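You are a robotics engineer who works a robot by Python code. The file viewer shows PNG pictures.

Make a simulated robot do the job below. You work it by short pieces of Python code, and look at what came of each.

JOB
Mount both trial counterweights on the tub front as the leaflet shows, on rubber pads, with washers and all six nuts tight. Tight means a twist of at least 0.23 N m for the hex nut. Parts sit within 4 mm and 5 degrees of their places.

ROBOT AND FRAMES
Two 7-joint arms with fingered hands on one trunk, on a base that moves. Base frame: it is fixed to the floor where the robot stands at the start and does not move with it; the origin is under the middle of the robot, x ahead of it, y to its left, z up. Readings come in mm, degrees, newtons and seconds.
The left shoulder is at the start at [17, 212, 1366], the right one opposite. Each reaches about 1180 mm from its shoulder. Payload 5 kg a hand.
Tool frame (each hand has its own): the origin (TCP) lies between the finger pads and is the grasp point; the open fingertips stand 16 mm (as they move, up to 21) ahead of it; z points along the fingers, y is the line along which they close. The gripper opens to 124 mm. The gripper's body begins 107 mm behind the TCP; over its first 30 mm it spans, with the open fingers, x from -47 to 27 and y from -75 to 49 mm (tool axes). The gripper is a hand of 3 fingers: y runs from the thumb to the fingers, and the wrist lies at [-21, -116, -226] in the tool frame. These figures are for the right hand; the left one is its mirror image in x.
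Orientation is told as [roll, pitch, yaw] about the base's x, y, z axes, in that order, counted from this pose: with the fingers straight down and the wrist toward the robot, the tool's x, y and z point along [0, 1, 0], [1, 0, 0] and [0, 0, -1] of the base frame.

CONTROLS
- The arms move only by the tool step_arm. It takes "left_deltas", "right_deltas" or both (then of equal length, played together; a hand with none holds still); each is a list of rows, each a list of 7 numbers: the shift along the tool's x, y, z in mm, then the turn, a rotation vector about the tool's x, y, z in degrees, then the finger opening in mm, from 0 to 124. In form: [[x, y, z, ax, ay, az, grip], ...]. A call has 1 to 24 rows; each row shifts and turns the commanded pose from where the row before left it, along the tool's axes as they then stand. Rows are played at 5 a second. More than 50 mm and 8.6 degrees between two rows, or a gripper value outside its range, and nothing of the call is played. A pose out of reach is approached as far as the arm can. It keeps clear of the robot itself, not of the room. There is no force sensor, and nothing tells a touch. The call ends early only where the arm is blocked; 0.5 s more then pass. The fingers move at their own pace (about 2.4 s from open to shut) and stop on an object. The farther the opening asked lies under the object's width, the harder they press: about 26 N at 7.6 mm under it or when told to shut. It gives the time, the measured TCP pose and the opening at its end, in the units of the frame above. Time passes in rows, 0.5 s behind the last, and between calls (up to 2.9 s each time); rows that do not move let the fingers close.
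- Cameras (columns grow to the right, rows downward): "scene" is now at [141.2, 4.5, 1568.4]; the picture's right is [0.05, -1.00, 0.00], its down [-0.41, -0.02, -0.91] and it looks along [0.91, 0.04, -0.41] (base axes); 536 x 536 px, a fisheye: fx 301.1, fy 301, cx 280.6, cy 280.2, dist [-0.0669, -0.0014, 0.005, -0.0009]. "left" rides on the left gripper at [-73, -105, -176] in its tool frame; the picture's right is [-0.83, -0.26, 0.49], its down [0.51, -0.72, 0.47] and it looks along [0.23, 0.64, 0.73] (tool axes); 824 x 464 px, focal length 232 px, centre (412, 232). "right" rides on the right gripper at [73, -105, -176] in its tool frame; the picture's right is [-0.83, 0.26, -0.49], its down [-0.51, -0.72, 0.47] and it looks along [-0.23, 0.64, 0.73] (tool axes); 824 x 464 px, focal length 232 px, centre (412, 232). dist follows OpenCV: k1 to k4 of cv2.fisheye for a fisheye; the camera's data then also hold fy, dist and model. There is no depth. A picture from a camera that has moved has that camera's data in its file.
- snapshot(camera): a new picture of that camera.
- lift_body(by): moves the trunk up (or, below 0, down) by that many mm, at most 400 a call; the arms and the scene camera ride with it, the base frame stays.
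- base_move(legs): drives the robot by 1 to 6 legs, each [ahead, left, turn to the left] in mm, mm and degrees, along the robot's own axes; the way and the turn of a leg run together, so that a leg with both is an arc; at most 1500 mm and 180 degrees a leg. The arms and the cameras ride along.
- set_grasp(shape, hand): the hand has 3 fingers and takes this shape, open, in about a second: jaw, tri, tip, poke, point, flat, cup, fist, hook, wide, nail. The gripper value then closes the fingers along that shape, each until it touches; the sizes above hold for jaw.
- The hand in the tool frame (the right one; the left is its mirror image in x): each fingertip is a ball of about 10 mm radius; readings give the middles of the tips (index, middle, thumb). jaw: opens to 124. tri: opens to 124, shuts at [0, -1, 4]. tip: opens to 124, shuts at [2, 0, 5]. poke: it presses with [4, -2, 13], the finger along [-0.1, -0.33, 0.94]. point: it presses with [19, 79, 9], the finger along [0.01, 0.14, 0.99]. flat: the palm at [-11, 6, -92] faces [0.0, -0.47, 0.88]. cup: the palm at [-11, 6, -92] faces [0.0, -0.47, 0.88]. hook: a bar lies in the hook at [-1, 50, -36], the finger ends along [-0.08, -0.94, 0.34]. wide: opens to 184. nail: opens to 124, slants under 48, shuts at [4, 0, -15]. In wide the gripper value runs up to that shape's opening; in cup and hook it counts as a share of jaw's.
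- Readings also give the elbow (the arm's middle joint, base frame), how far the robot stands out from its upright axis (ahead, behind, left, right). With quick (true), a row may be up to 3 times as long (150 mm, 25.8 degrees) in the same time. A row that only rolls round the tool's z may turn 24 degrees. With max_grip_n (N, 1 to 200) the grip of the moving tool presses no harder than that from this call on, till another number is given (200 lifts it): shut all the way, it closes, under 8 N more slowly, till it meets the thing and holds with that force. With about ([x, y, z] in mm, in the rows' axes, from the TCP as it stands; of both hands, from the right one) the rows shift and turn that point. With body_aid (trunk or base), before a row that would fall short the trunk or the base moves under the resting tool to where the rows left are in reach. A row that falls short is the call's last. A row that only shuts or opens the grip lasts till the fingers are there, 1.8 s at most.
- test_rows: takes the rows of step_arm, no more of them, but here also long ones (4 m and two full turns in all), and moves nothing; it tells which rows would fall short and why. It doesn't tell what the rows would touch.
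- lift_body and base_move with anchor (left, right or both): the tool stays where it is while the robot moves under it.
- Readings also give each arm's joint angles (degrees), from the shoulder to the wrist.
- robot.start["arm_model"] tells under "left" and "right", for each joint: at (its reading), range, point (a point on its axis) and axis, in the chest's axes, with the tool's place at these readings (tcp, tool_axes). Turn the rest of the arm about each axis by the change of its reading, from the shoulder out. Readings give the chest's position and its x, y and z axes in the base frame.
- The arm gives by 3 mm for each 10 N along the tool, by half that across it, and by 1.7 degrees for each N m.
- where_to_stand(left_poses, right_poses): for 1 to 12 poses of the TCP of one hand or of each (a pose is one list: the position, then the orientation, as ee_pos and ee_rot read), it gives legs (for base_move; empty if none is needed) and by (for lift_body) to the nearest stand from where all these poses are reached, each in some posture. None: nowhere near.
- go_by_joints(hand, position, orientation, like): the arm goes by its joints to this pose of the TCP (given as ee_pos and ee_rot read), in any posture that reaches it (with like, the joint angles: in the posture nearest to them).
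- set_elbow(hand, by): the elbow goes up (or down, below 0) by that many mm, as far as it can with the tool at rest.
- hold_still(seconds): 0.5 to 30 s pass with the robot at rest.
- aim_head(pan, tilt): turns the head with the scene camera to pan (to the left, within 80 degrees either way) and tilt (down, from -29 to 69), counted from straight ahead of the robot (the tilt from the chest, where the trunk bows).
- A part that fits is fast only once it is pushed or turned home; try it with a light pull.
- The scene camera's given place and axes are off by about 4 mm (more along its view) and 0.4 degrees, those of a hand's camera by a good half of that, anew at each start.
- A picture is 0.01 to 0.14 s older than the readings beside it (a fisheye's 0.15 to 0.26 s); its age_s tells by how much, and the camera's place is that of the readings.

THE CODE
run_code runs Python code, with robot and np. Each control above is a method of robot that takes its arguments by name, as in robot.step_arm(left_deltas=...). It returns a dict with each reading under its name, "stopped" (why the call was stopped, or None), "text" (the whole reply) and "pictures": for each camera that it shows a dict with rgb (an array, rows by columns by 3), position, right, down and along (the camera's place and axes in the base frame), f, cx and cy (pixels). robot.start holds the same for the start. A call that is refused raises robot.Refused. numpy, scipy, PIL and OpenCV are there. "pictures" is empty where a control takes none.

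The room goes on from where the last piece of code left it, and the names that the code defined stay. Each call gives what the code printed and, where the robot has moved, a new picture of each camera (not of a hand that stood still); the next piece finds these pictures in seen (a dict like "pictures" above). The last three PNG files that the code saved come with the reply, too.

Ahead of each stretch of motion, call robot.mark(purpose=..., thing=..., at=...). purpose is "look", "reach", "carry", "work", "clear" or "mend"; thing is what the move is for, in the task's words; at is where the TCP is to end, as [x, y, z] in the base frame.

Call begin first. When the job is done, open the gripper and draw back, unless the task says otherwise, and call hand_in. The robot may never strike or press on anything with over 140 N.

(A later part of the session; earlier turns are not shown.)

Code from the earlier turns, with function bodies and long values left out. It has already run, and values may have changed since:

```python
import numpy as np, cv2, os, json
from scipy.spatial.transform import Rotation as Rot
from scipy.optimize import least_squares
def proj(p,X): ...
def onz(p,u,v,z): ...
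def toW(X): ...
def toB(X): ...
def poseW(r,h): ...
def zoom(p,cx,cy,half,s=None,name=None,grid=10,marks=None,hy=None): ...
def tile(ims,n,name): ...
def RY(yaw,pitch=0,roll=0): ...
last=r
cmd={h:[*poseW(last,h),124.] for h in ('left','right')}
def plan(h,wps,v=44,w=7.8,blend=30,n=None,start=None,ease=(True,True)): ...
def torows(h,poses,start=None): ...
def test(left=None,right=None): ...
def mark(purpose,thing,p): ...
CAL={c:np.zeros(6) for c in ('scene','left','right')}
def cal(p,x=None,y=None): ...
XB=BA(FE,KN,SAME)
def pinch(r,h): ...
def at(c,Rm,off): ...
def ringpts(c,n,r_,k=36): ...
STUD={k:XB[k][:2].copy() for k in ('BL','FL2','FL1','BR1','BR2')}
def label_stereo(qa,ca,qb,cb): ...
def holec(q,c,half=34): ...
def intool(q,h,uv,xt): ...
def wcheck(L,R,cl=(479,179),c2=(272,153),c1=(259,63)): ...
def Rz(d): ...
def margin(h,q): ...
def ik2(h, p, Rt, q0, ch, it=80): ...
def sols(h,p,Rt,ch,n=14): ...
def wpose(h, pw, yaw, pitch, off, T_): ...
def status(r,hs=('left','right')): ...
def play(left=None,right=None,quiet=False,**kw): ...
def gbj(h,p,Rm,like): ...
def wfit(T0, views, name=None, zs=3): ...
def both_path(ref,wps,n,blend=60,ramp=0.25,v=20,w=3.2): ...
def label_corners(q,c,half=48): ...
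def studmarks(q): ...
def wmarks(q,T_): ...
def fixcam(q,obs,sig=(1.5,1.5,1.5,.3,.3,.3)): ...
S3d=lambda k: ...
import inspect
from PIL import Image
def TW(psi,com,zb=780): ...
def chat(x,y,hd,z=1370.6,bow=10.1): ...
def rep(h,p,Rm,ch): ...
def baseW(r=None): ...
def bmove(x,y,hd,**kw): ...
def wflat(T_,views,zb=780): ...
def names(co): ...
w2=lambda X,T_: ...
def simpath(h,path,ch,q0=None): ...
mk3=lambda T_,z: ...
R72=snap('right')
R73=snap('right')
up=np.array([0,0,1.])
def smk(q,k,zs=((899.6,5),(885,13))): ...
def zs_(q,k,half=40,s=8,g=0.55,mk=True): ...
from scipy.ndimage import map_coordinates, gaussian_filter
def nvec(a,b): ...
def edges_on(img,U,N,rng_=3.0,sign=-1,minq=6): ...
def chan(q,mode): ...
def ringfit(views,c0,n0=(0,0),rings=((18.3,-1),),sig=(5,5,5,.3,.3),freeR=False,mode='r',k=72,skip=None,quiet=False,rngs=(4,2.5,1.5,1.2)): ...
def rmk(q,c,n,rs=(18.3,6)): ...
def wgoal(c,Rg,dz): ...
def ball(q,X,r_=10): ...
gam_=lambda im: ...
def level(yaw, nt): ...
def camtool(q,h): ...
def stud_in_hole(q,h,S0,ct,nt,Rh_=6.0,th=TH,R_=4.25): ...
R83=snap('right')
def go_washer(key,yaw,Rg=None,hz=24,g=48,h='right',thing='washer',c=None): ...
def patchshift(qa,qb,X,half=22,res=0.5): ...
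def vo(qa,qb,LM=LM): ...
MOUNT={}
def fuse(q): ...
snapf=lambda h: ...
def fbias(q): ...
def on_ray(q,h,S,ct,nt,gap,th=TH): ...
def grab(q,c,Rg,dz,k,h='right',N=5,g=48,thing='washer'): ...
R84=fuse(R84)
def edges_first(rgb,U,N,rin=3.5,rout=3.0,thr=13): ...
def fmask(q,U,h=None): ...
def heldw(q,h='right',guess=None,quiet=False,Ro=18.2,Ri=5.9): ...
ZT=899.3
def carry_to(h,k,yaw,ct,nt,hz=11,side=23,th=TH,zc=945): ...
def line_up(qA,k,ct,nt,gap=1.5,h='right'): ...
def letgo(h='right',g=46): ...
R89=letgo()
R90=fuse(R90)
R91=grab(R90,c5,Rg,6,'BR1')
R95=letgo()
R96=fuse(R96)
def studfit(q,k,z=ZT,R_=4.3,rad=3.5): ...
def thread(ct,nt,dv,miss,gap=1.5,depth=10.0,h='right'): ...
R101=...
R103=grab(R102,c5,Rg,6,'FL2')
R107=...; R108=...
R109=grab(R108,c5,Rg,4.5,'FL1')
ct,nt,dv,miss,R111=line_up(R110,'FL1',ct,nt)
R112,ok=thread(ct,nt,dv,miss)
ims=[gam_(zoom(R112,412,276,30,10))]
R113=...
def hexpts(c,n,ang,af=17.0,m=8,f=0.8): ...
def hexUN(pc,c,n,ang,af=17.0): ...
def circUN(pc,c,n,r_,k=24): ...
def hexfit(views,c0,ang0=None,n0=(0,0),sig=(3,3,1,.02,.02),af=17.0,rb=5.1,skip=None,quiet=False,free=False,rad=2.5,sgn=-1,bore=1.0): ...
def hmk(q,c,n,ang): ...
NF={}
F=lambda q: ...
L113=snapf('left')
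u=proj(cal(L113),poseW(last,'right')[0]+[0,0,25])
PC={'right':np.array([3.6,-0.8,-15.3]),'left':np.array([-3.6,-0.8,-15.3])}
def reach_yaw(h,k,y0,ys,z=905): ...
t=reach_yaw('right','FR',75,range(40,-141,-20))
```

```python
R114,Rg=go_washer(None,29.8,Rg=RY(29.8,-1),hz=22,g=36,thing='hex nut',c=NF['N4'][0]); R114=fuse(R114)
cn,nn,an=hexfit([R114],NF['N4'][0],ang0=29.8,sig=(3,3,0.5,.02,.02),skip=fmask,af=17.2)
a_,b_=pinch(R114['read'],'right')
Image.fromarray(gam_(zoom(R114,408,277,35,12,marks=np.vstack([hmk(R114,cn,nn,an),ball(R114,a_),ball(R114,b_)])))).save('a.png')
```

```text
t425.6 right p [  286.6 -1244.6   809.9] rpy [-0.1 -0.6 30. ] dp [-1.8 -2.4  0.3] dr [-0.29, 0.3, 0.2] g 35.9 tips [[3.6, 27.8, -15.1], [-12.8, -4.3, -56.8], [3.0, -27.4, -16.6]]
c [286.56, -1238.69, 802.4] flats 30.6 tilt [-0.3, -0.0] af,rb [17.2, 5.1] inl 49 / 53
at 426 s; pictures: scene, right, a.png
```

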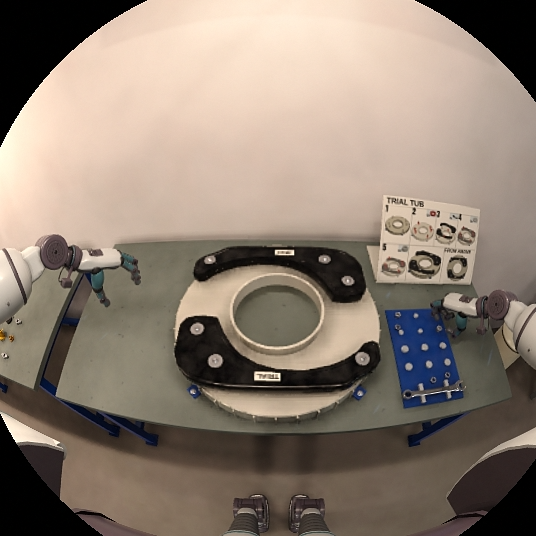

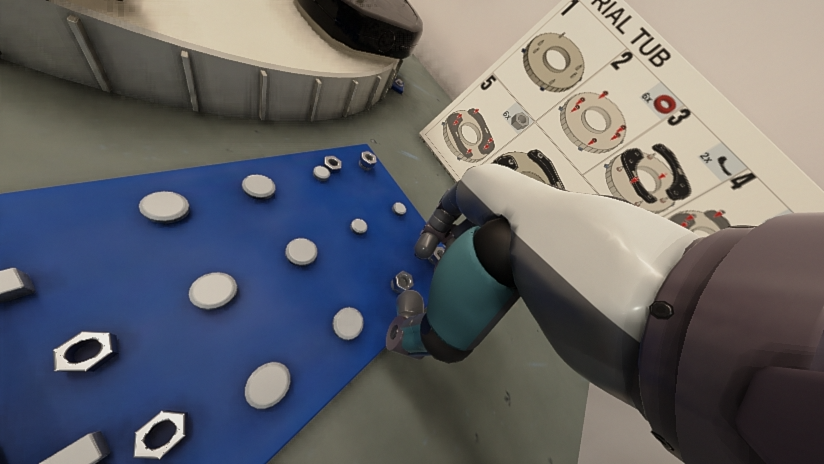

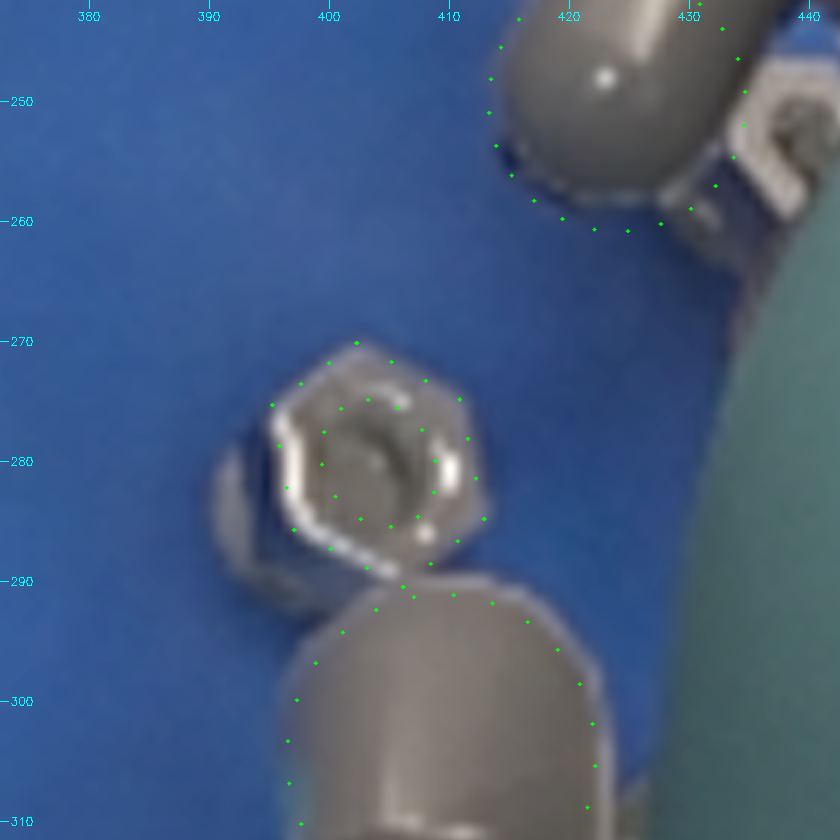

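```python
NO=np.array([3.5,0.6,-14.8])
def grab(q,c,Rg,dz,k,h='right',N=5,g=48,thing='washer'):
    gl=wgoal(c,Rg,dz)-fbias(q)
    r=play(**{h:plan(h,[(gl,Rg,g)],n=4)},max_grip_n=N,quiet=True); q0=snapf(h)
    r=play(**{h:[[gl,Rg,0]]},max_grip_n=N,quiet=True); print('shut',r[h+'_grip_width'],r[h+'_fingertips'],pinch(r,h))
    mark('carry',thing,at([*STUD[k],900],Rg,NO))
    r=play(**{h:[[gl+[0,0,z],Rg,0] for z in (4,12,20,28)]},quiet=True); print('lifted',r[h+'_grip_width'],r[h+'_fingertips'])
    return q0,snapf(h)
R115,R116=grab(R114,cn,Rg,0.5,'FR',N=6,g=30,thing='hex nut')
tile([gam_(zoom(R115,412,275,25,16)),gam_(zoom(R116,412,275,25,16))],2,'a.png')
```

```text
shut 12.3 [[6.1, 13.7, -15.5], [-12.9, -4.5, -59.2], [3.4, -19.9, -16.6]] (array([  298.2, -1229.9,   804.4]), array([  270.4, -1249. ,   805.2]))
lifted 10.4 [[4.9, 13.8, -14.2], [-12.7, -3.0, -71.0], [3.0, -18.8, -17.0]]
at 429 s; pictures: scene, right, a.png
```

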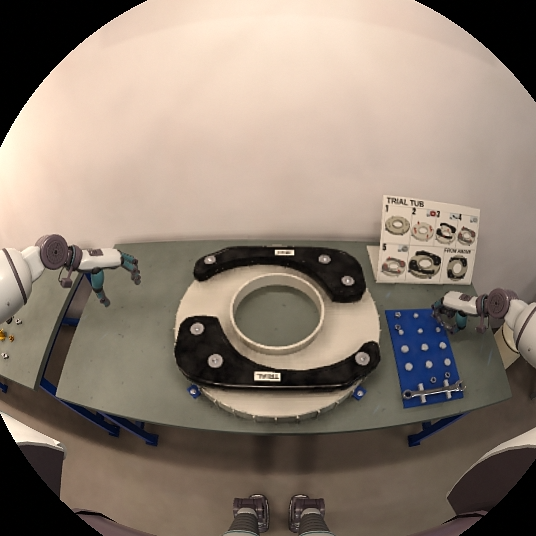

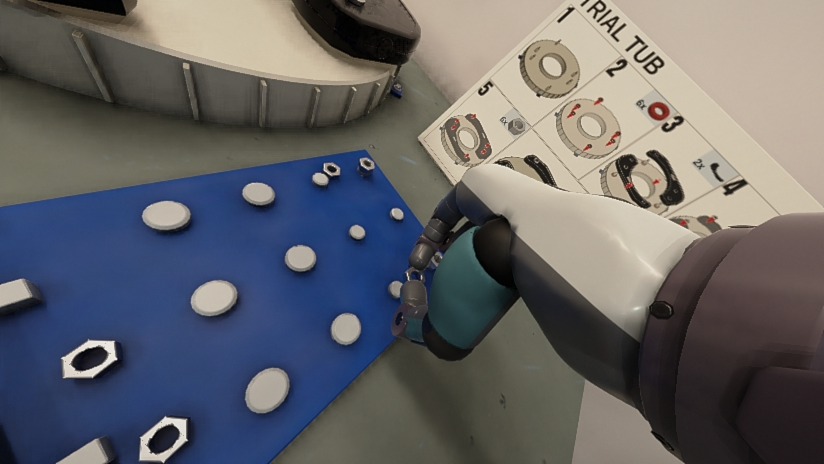

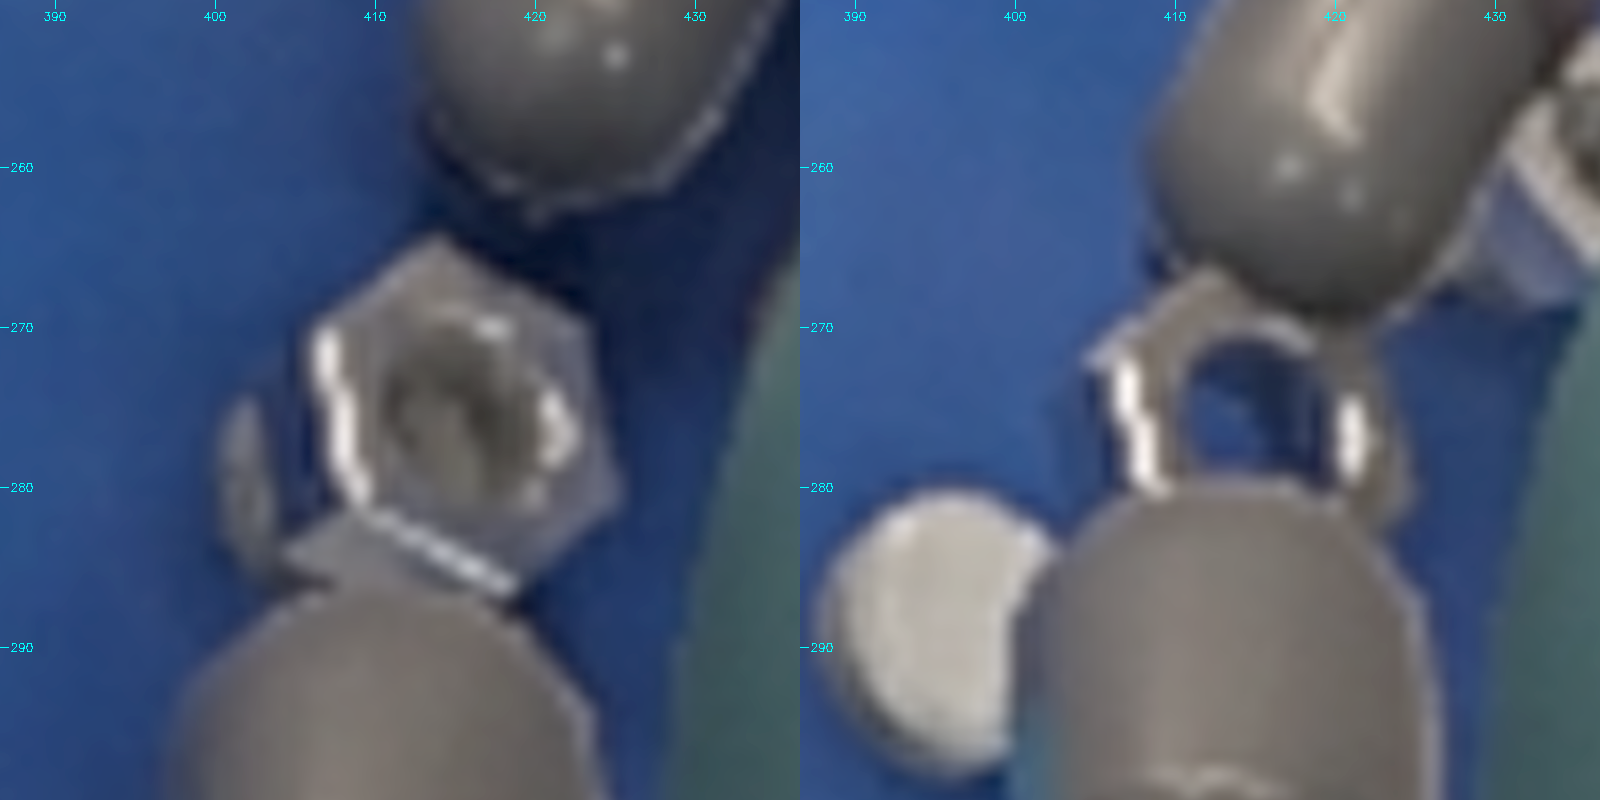

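```python
def tpose(q,c,n,an,h='right'):
    p,Rm=poseW(q['read'],h); e=np.array([np.cos(np.radians(an)),np.sin(np.radians(an)),0])@Rm
    return (c-p)@Rm,n@Rm,(np.degrees(np.arctan2(e[0],e[1]))+30)%60-30
def heldn(q,ct,nt,at_=0,h='right',sig=(2,2,0.4,.05,.05),rad=1.5,quiet=False,bore=1.0):
    p,Rm=poseW(q['read'],h); n0=Rm@nt; yaw=np.degrees(np.arctan2(Rm[1,1],Rm[0,1]))
    c,n,an=hexfit([q],p+Rm@ct,ang0=None if at_ is None else yaw+at_,n0=n0[:2]/n0[2],sig=sig,skip=fmask,af=17.2,rad=rad,quiet=quiet,bore=bore)
    ct2,nt2,a2=tpose(q,c,n,an,h)
    if not quiet: print('   in tool',np.round(ct2,2).tolist(),'normal',np.round(np.degrees(nt2[:2]),1).tolist(),'flat',round(a2,1),'px',np.round(proj(cal(q),c),1).tolist())
    return (c,n,an),(ct2,nt2,a2)
w0,t0_=heldn(R115,*tpose(R115,cn,nn,an),sig=(2,2,0.4,.01,.01),rad=2.5)
w1,t1_=heldn(R116,t0_[0]+[0,0,1.0],t0_[1],t0_[2])
tile([gam_(zoom(R115,412,275,20,18,marks=hmk(R115,*w0))),gam_(zoom(R116,412,275,20,18,marks=hmk(R116,*w1)))],2,'a.png')
```

```text
c [286.51, -1238.86, 802.43] flats 31.4 tilt [-0.4, -0.0] af,rb [17.2, 5.1] inl 53 / 56
   in tool [4.0, -0.41, -14.4] normal [0.1, 0.3] flat 1.4 px [415.6, 275.5]
c [286.23, -1238.66, 830.62] flats 32.9 tilt [-0.6, 0.3] af,rb [17.2, 5.1] inl 21 / 26
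   in tool [3.79, -0.39, -13.41] normal [0.4, 0.3] flat 3.0 px [415.2, 275.9]
at 429 s; pictures: a.png
```

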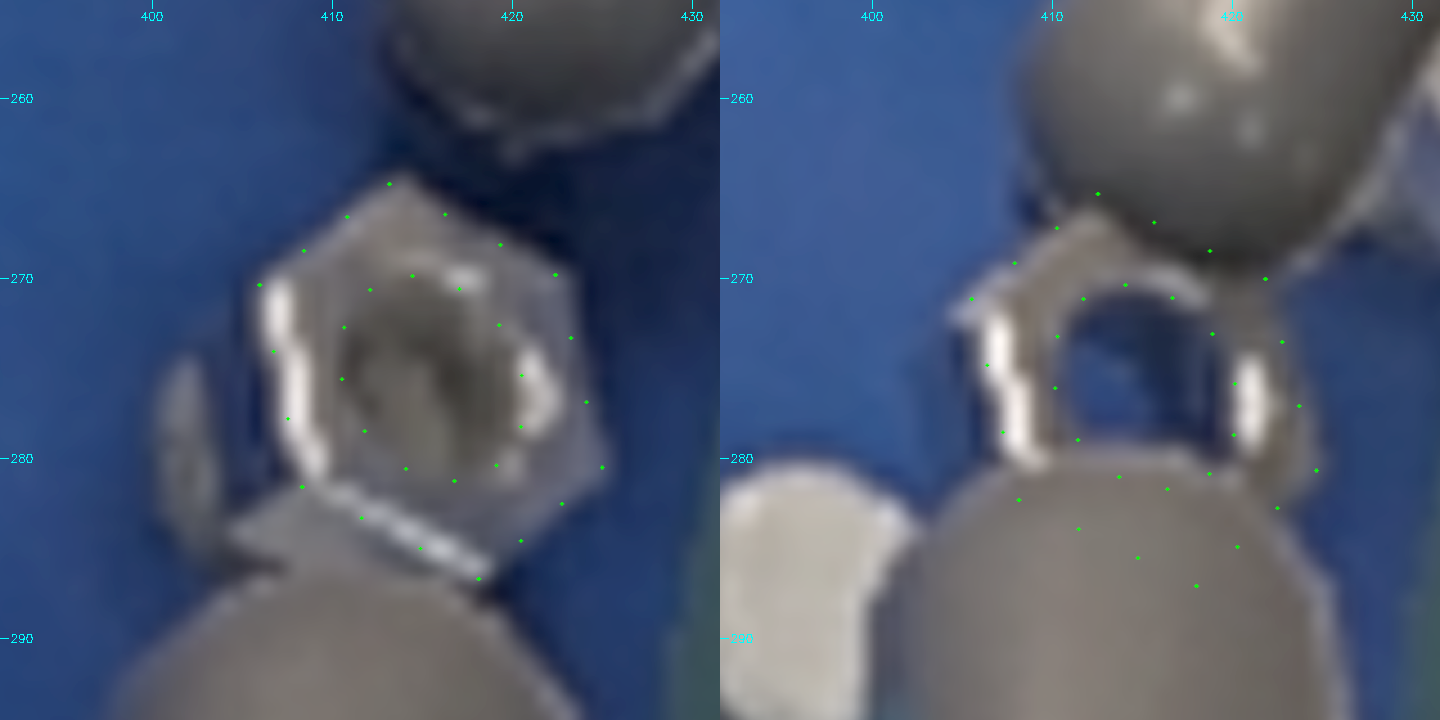

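```python
NH=8.2
def yaw_of(Rm): return np.degrees(np.arctan2(Rm[1,1],Rm[0,1]))
YAW={'right':29.8}
def flow(h,wps,y1,pitch1=-1,g=0,v=42,w=8.2,blend=55,t0=0.06,t1=0.97):
    # positions of the pinch centre along wps; the yaw runs from the present one to y1 on the way
    p0,R_0=cmd[h][0],cmd[h][1]; y0=YAW[h]; c0=p0+R_0@PC[h]; tilt0=Rz(-y0)@R_0; tilt1=RY(0,pitch1) if np.isscalar(pitch1) else pitch1
    W_=[(np.array(x,float),np.eye(3),g) for x in wps]; st=[c0,np.eye(3),g]
    n=max(len(plan(None,W_,v=v,blend=blend,start=st)),int(np.ceil(abs(y1-y0)/w/0.85)))
    while True:
        P=plan(None,W_,blend=blend,start=st,n=n); u=(np.arange(n)+.5)/n; sp=np.clip(np.minimum(u-t0*0,t1-u+.03)/0.13,0.0,1); s=np.cumsum(sp)/sp.sum(); out=[]
        for (c,_,_),f in zip(P,s):
            Rm=Rz(y0+(y1-y0)*f)@tilt0@Rot.from_rotvec(Rot.from_matrix(tilt0.T@tilt1).as_rotvec()*f).as_matrix(); out.append([at(c,Rm,PC[h]),Rm,g])
        rows=np.array(torows(h,out))
        if np.linalg.norm(rows[:,3:6],axis=1).max()<8.55 and np.linalg.norm(rows[:,:3],axis=1).max()<49.5: return out
        n+=1
def carry_nut(h,k,y1,ct,nt,hz=9,side=17,zc=940):
    Rh=RY(y1,0); u=Rh[:,0]*(1 if h=='right' else -1)
    A_=at(np.r_[STUD[k],ZT+hz+NH]-side*u,Rh,ct)+Rh@PC[h]+[1.5,1,1.5]; c0=cmd[h][0]+cmd[h][1]@PC[h]; d=A_-c0; d[2]=0; L=np.linalg.norm(d); d/=L
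    path=flow(h,[np.r_[(c0+d*min(45,L*.2))[:2],zc],np.r_[(A_-d*min(50,L*.2))[:2],zc+3],A_],y1,0)
    t=test(**{h:path}); assert 'every row is in reach' in t['text']
    r=play(**{h:path},quiet=True); YAW[h]=y1; q=snapf(h); print('t',r['t'],'g',r[h+'_grip_width'],'bias',fbias(q),r[h+'_joint angles'],toW(r[h+'_elbow'])); return q
ct,nt,af_=t1_
R117=carry_nut('right','FR',240,ct,nt)
w2_,t2_=heldn(R117,ct,nt,af_)
cw,nw,_=ringfit([R117],[*STUD['FR'],891.8],rings=((18.2,-1),),sig=(3,3,1,.01,.01),skip=fmask)
tile([gam_(zoom(R117,400,277,35,12,marks=np.vstack([hmk(R117,*w2_),rmk(R117,cw,nw,(18.2,))]))),gam_(zoom(R117,400,277,35,12))],2,'a.png')
```

```text
31 rows: every row is in reach
right fingertips at the last pose, as now bent (base frame): [[1263.0, -723.0, 918.0], [1242.0, -710.0, 975.0], [1255.0, -691.0, 921.0]]
t 436.5 g 11.4 bias [-2.5 -2.7 -0.5] [93.1, 38.5, -114.1, 118.9, 86.0, -102.2, -155.6] [  112.2 -1214.1  1302.2]
c [139.2, -922.27, 917.44] flats 57.3 tilt [0.6, -0.4] af,rb [17.2, 5.1] inl 16 / 16
   in tool [4.12, -0.76, -13.4] normal [0.7, 0.2] flat -2.5 px [414.8, 276.1]
c [152.29, -930.86, 892.29] tilt 0.1 toward 83 R [18.2] inl 53 / 54 med 0.05
at 436 s; pictures: scene, right, a.png
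```

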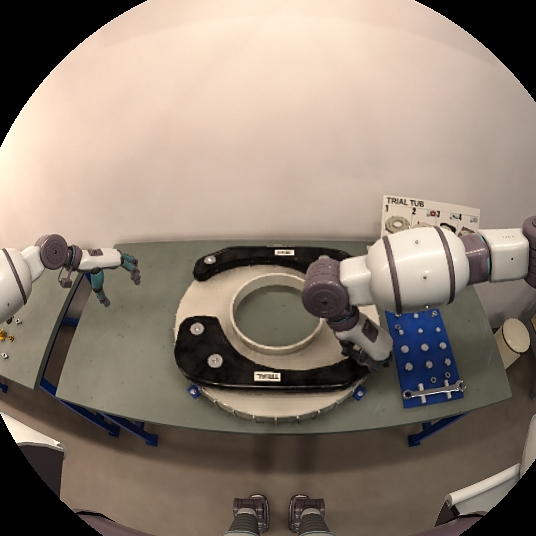

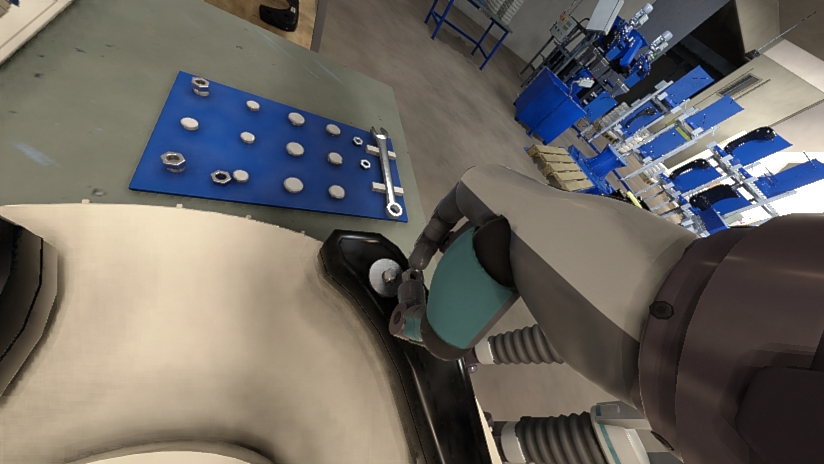

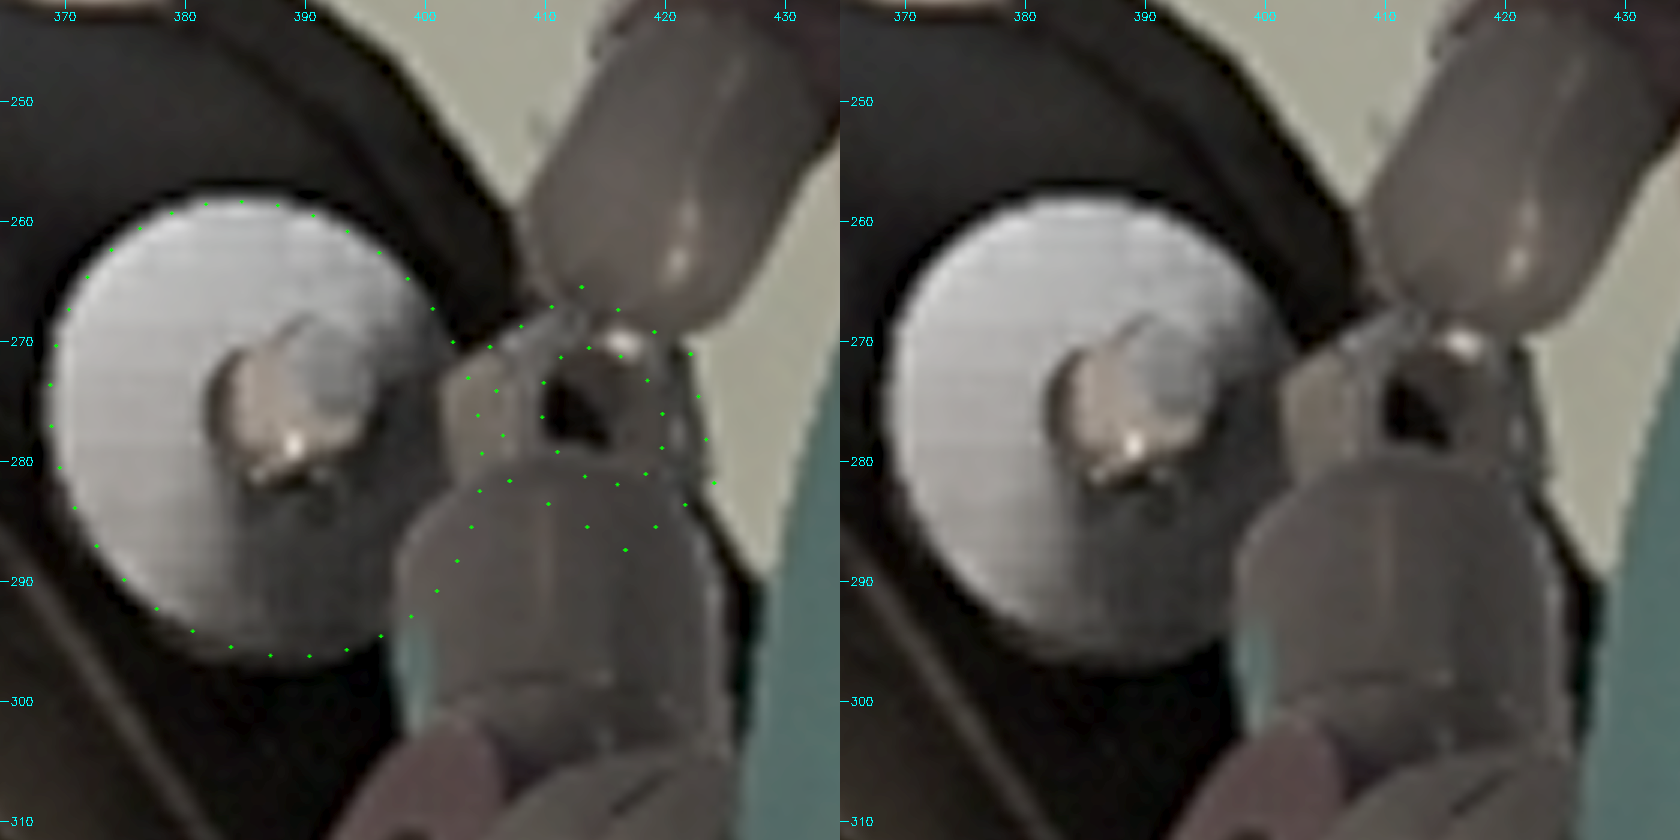

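```python
CAL['right']=CAL['right'].copy(); CAL['right'][:3]+=MOUNT['right'][1].T@np.array([0,-1.5,0]); NO=np.array([3.6,-1.2,-14.8])
src=inspect.getsource(fmask).replace('[0.5,-2]','[0.1,-0.7]'); exec(src)
for k_,q in (('FR',R83),('BR2',R89),('BR1',R95),('BL',R101),('FL2',R107),('FL1',R113)):
    print(k_,end=' '); cw_,_,_=ringfit([F(q)],[*STUD[k_],891.8],rings=((18.2,-1),),sig=(3,3,3,.01,.01),skip=fmask)
    STUD[k_]=STUD[k_]-1.5*poseW(q['read'],'right')[1][:2,1]
for k_ in NF: NF[k_]=(NF[k_][0]+[-1.3,-0.6,0],*NF[k_][1:])
w2_,t2_=heldn(R116,ct+[0,-1.5,0],nt,af_); ct,nt,af_=t2_
cw,nw,_=ringfit([R117],[*STUD['FR'],891.8],rings=((18.2,-1),),sig=(3,3,1,.01,.01),skip=fmask)
def stretch(im,lo=2,hi=98):
    a_,b_=np.percentile(im,[lo,hi]); return np.clip((im.astype(float)-a_)/(b_-a_)*255,0,255).astype(np.uint8)
def stud_model(q,S):
    return proj(cal(q),np.vstack([ringpts(S,up,4.3,16),ringpts(S-[0,0,0.8],up,5,16)[0:0],ringpts(np.r_[S[:2],891.5],up,5,16)]))
S=onz(cal(R117),392.3,272.3,ZT); print(S)
tile([zoom(R117,390,274,12,30,marks=stud_model(R117,S),grid=2),stretch(zoom(R117,390,274,12,30,grid=0))],2,'a.png')
```

```text
FR c [152.57, -930.19, 892.44] tilt 0.0 toward -62 R [18.2] inl 69 / 69 med 0.05
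BR2 c [405.85, -925.36, 891.39] tilt 0.1 toward -81 R [18.2] inl 67 / 67 med 0.06
BR1 c [495.24, -863.82, 891.96] tilt 0.0 toward 94 R [18.2] inl 65 / 65 med 0.05
BL c [489.14, -509.31, 891.56] tilt 0.1 toward -116 R [18.2] inl 57 / 60 med 0.08
FL2 c [235.74, -515.43, 892.18] tilt 0.1 toward -133 R [18.2] inl 65 / 66 med 0.05
FL1 c [145.98, -574.58, 891.89] tilt 0.1 toward -162 R [18.2] inl 62 / 62 med 0.05
c [284.86, -1239.43, 830.61] flats 32.4 tilt [-0.5, 0.5] af,rb [17.2, 5.1] inl 22 / 27
   in tool [3.81, -1.96, -13.41] normal [0.5, 0.4] flat 2.4 px [415.1, 276.0]
c [152.98, -929.65, 892.13] tilt 0.1 toward 80 R [18.2] inl 53 / 55 med 0.06
[ 151.1 -931.1  899.3]
at 436 s; pictures: a.png
```

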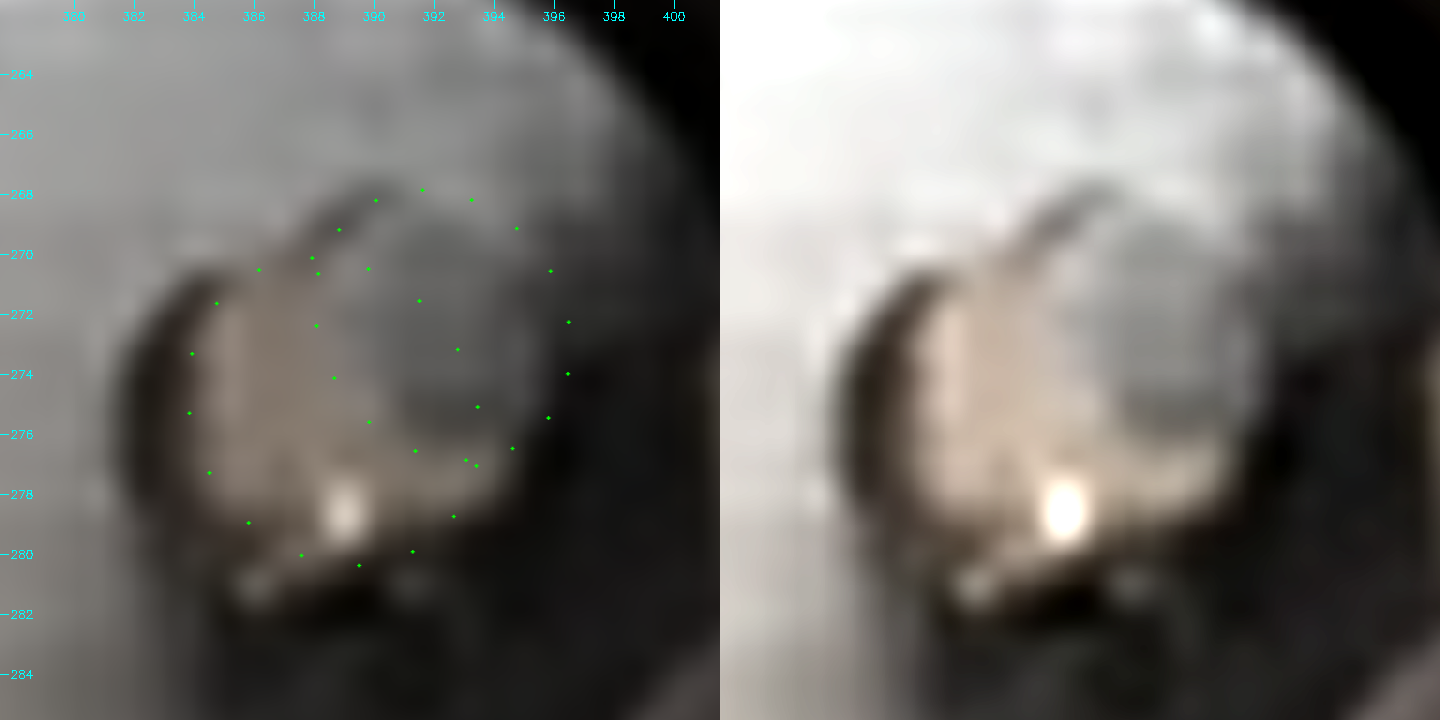

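```python
def wring(q,c0,sz=0.05,quiet=True):
    def sk(q_,U):
        p,Rm=poseW(q_['read'],q_['cam']); u=proj(cal(q_),p+Rm@(PC[q_['cam']]+[0,0,6])); return fmask(q_,U)|(np.linalg.norm(U-u,axis=1)<14.5)
    return ringfit([q],c0,rings=((18.2,-1),),sig=(3,3,sz,.001,.001),skip=sk,quiet=quiet,rngs=(3,2,1.2,1.2))[0]
def nut_line(qA,S,cw,ct,nt,gap=1.5,h='right'):
    B,dv=on_ray(qA,h,S,ct,nt,gap,th=NH); Rh=cmd[h][1]
    r=play(**{h:plan(h,[(B+dv*4,Rh,0),(B,Rh,0)],n=5,blend=5)},quiet=True)
    qB=snapf(h); db=fbias(qB)-fbias(qA); cwB=wring(qB,cw+db,quiet=False); SB=S+cwB-cw
    miss=on_ray(qB,h,SB,ct,nt,gap,th=NH)[0]-cmd[h][0]; miss-=dv*miss[2]; print('miss',miss,'bias',fbias(qB))
    p,Rm=poseW(qB['read'],h)
    tile([gam_(zoom(qB,408,278,25,14,marks=np.vstack([rmk(qB,cwB,up,(18.2,)),proj(cal(qB),ringpts(SB,up,4.3,12)),proj(cal(qB),p+Rm@(ct-nt*NH))]))),gam_(zoom(qB,408,278,25,14))],2,'a.png')
    return dv,miss,qB,cwB,SB
PC['right']=np.array([3.9,-2.1,-15.3])
S=onz(cal(R117),392.1,272.5,899.8)
dv,miss,R118,cwB,SB=nut_line(R117,S,cw,ct,nt)
```

```text
c [153.17, -930.04, 891.32] tilt 0.0 toward -155 R [18.2] inl 26 / 26 med 0.08
miss [-0.3 -1.   0. ] bias [-2.  -2.2 -1.3]
at 438 s; pictures: scene, right, a.png
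```

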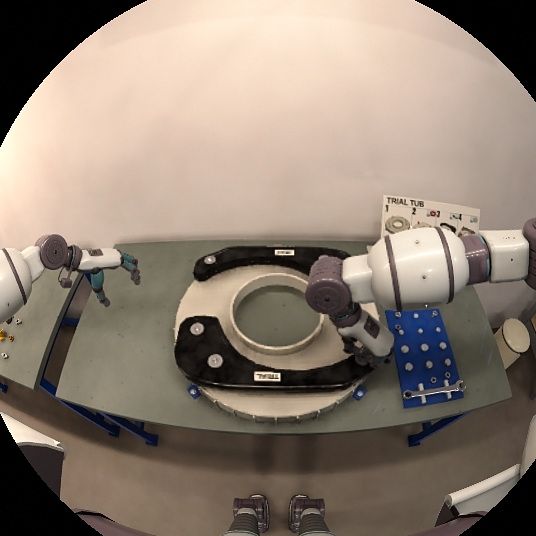

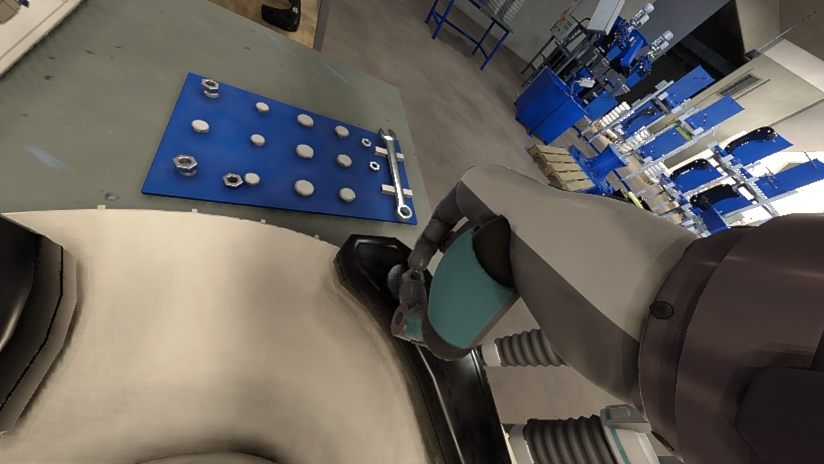

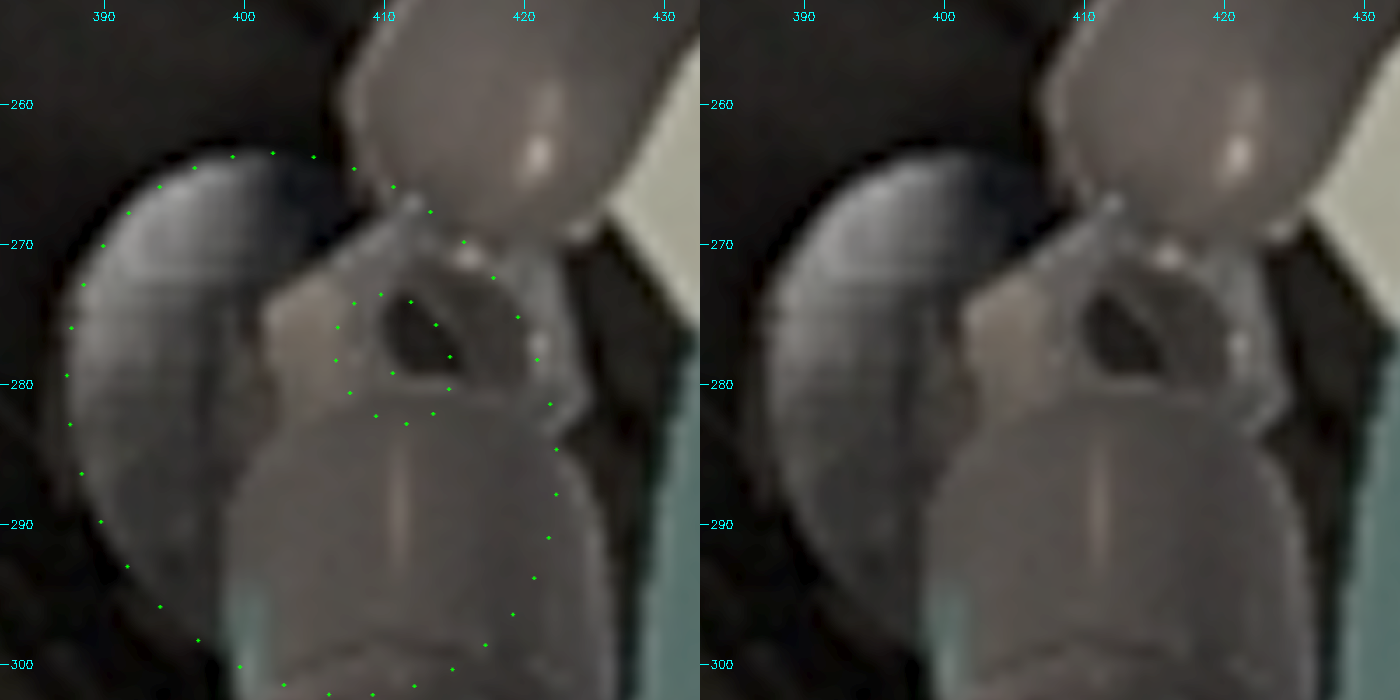

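```python
def seat(dv,miss,gap=1.5,press=1.8,h='right'):
    p0,Rh=cmd[h][0].copy(),cmd[h][1]; p1=p0+miss-dv*(gap+0.3)
    r=play(**{h:[[p0+miss-dv*0.6,Rh,0],[p1,Rh,0],[p1-[0,0,press*0.6],Rh,0],[p1-[0,0,press],Rh,0]]},quiet=True); return snapf(h)
R119=seat(dv,miss); print(last['right_fingertips'],last['right_grip_width'],fbias(R119))
db=fbias(R119)-fbias(R118); cwC=wring(R119,cwB+db,quiet=False); SC=SB+cwC-cwB
p,Rm=poseW(R119['read'],'right'); print('stud tip in tool',(SC-p)@Rm,'bore bottom',ct-nt*NH)
tile([gam_(zoom(R118,410,276,22,16)),gam_(zoom(R119,410,276,22,16))],2,'a.png')
```

```text
[[5.7, 12.9, -15.3], [-12.7, -3.0, -71.0], [3.3, -19.7, -15.7]] 9.8 [-1.4 -2.4 -0.4]
c [153.04, -930.2, 892.25] tilt 0.0 toward 108 R [18.2] inl 26 / 26 med 0.05
stud tip in tool [ 3.2 -1.9 -7.3] bore bottom [ 3.7 -2.  -5.2]
at 439 s; pictures: scene, right, a.png
```

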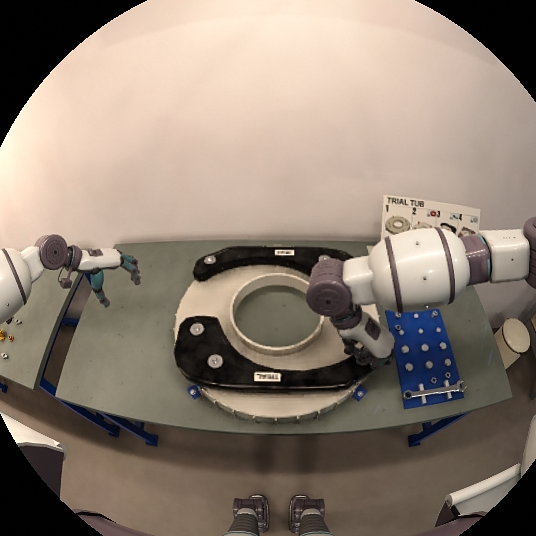

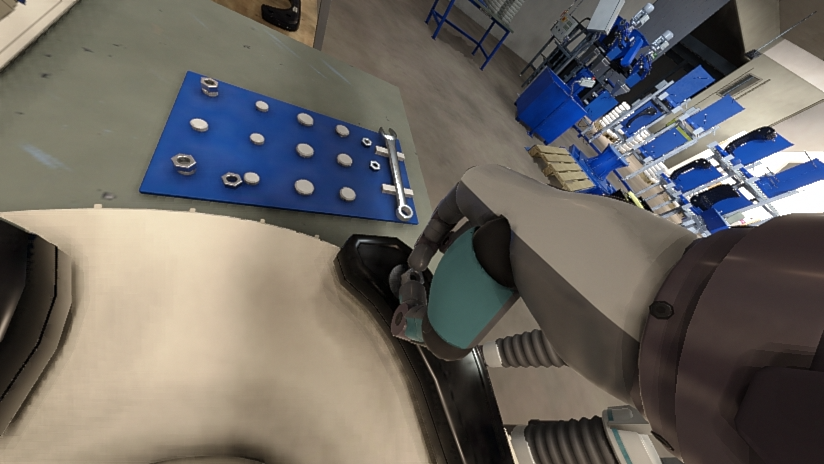

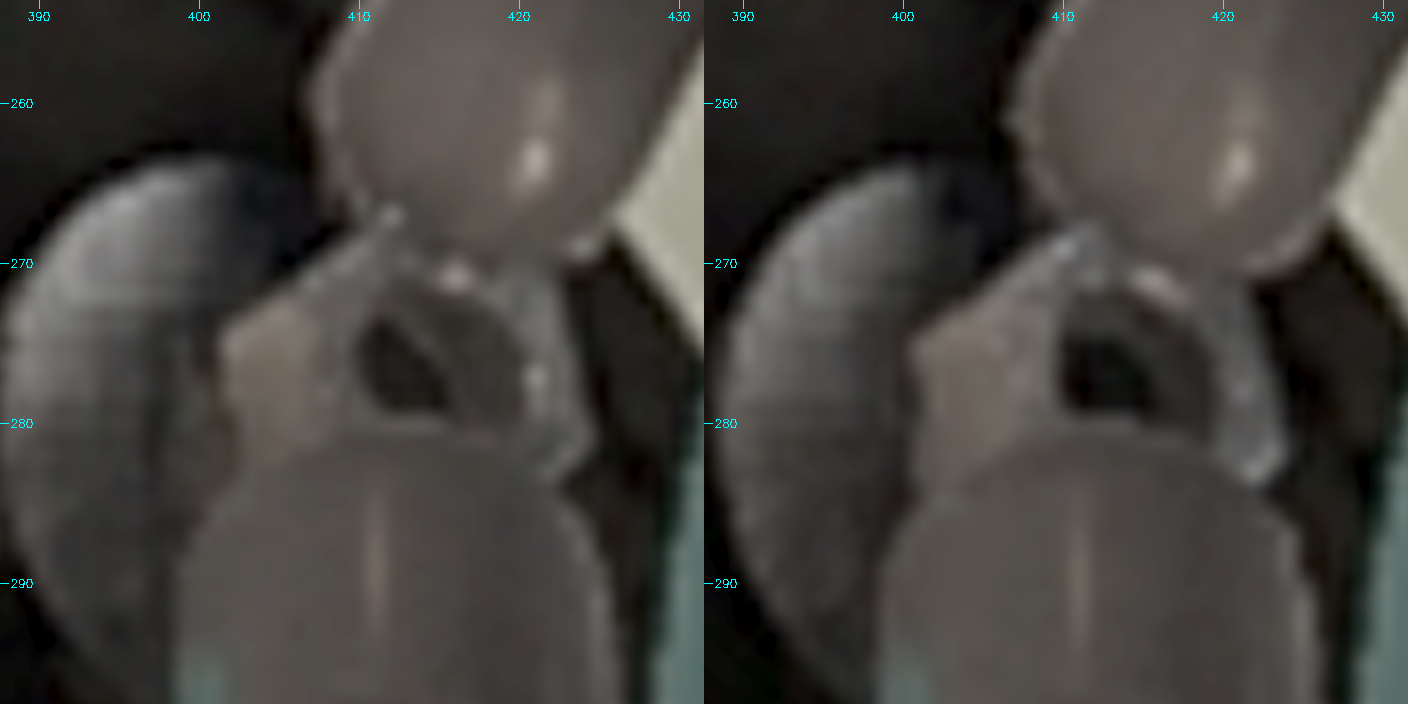

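```python
def turn_rows(h,dy,dz=0,dxy=(0,0),g=0,w=8.4,ease=True,about=None):
    about=PC[h] if about is None else about
    p0,R_0=cmd[h][0],cmd[h][1]; c0=p0+R_0@about; n=1
    def wt(n):
        x=np.ones(n)
        if ease and n>2: x[0]=x[-1]=0.5
        return x
    while wt(n).sum()*w<abs(dy): n+=1
    s=np.cumsum(wt(n))/wt(n).sum()
    return [[at(c0+np.r_[dxy,dz]*f,Rz(dy*f)@R_0,about),Rz(dy*f)@R_0,g] for f in s]
def turn(h,dy,dz=0,dxy=(0,0),g=0,w=8.4,**kw):
    r=play(**{h:turn_rows(h,dy,dz,dxy,g,w)},quiet=True,**kw); YAW[h]+=dy; q=snapf(h)
    print('t',r['t'],'yaw',YAW[h],'g',r[h+'_grip_width'],r[h+'_fingertips'][::2],'bias',fbias(q),'dyaw',round((yaw_of(poseW(q['read'],h)[1])-YAW[h]+180)%360-180,2)); return q
mark('work','hex nut',cmd['right'][0]+[0,0,-7])
R120=turn('right',-150,-0.6)
p,Rm=poseW(R120['read'],'right'); cwD=wring(R120,cwC,sz=1.0,quiet=False); print('stud tip in tool',(SC+cwD-cwC-p)@Rm)
tile([gam_(zoom(R119,410,276,22,16)),gam_(zoom(R120,410,276,22,16,marks=rmk(R120,cwD,up,(18.2,))))],2,'a.png')
```

```text
t 443.3 yaw 90 g 10.5 [[4.4, 14.4, -14.2], [3.8, -18.3, -16.5]] bias [-0.7 -0.7  0.8] dyaw 0.02
c [153.16, -929.17, 892.22] tilt 0.0 toward 102 R [18.2] inl 23 / 26 med 0.08
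stud tip in tool [ 5.3 -2.7 -6.6]
at 443 s; pictures: scene, right, a.png
```

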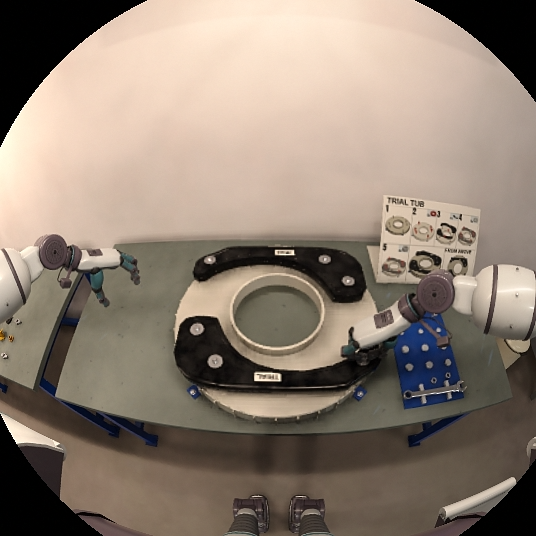

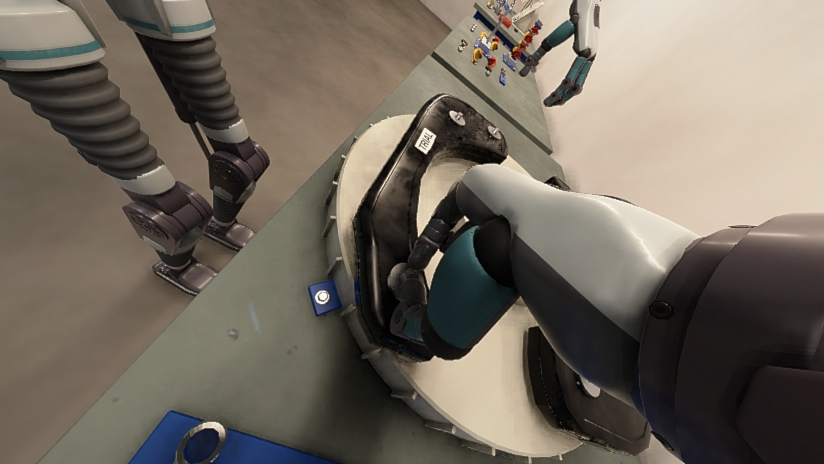

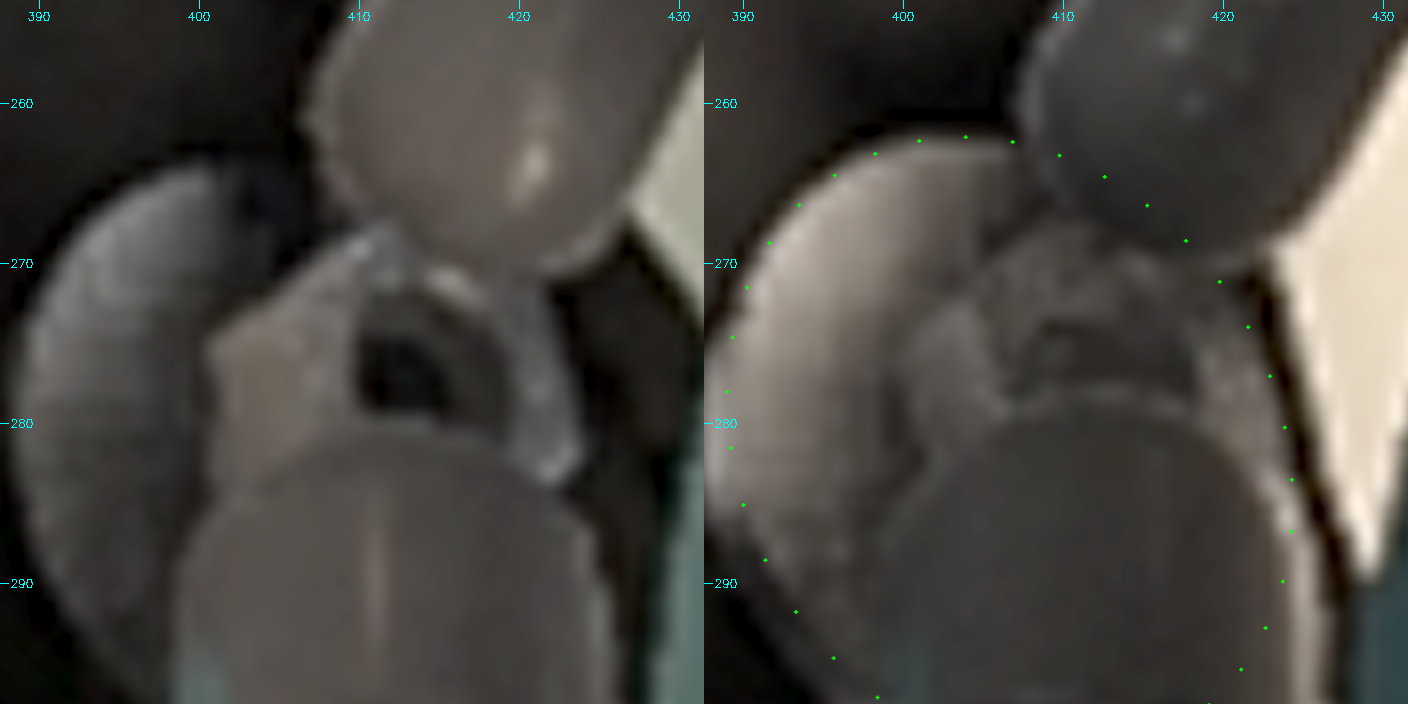

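```python
R121=turn('right',-150,-2.2,dxy=(-0.3,0.3))
r=play(right=[[cmd['right'][0],cmd['right'][1],32]],quiet=True); R122=snapf('right'); print(fbias(R122),(yaw_of(poseW(R122['read'],'right')[1])-YAW['right']),r['right_joint angles'])
cwE=wring(R122,cwD,sz=2.0,quiet=False)
tile([gam_(zoom(R121,410,276,22,16)),gam_(zoom(R122,410,276,22,16,marks=rmk(R122,cwE,up,(18.2,))))],2,'a.png')
```

```text
t 447.5 yaw -60 g 11.9 [[5.5, 14.2, -14.8], [3.2, -18.6, -16.8]] bias [-2.  -2.3  1.7] dyaw 0.1
[-2.5 -3.  -0.9] 0.06255815703221401 [65.8, 49.0, -91.4, 131.6, 32.3, -115.0, 140.4]
c [152.1, -930.47, 891.49] tilt 0.0 toward -78 R [18.2] inl 35 / 35 med 0.07
at 449 s; pictures: scene, right, a.png
```

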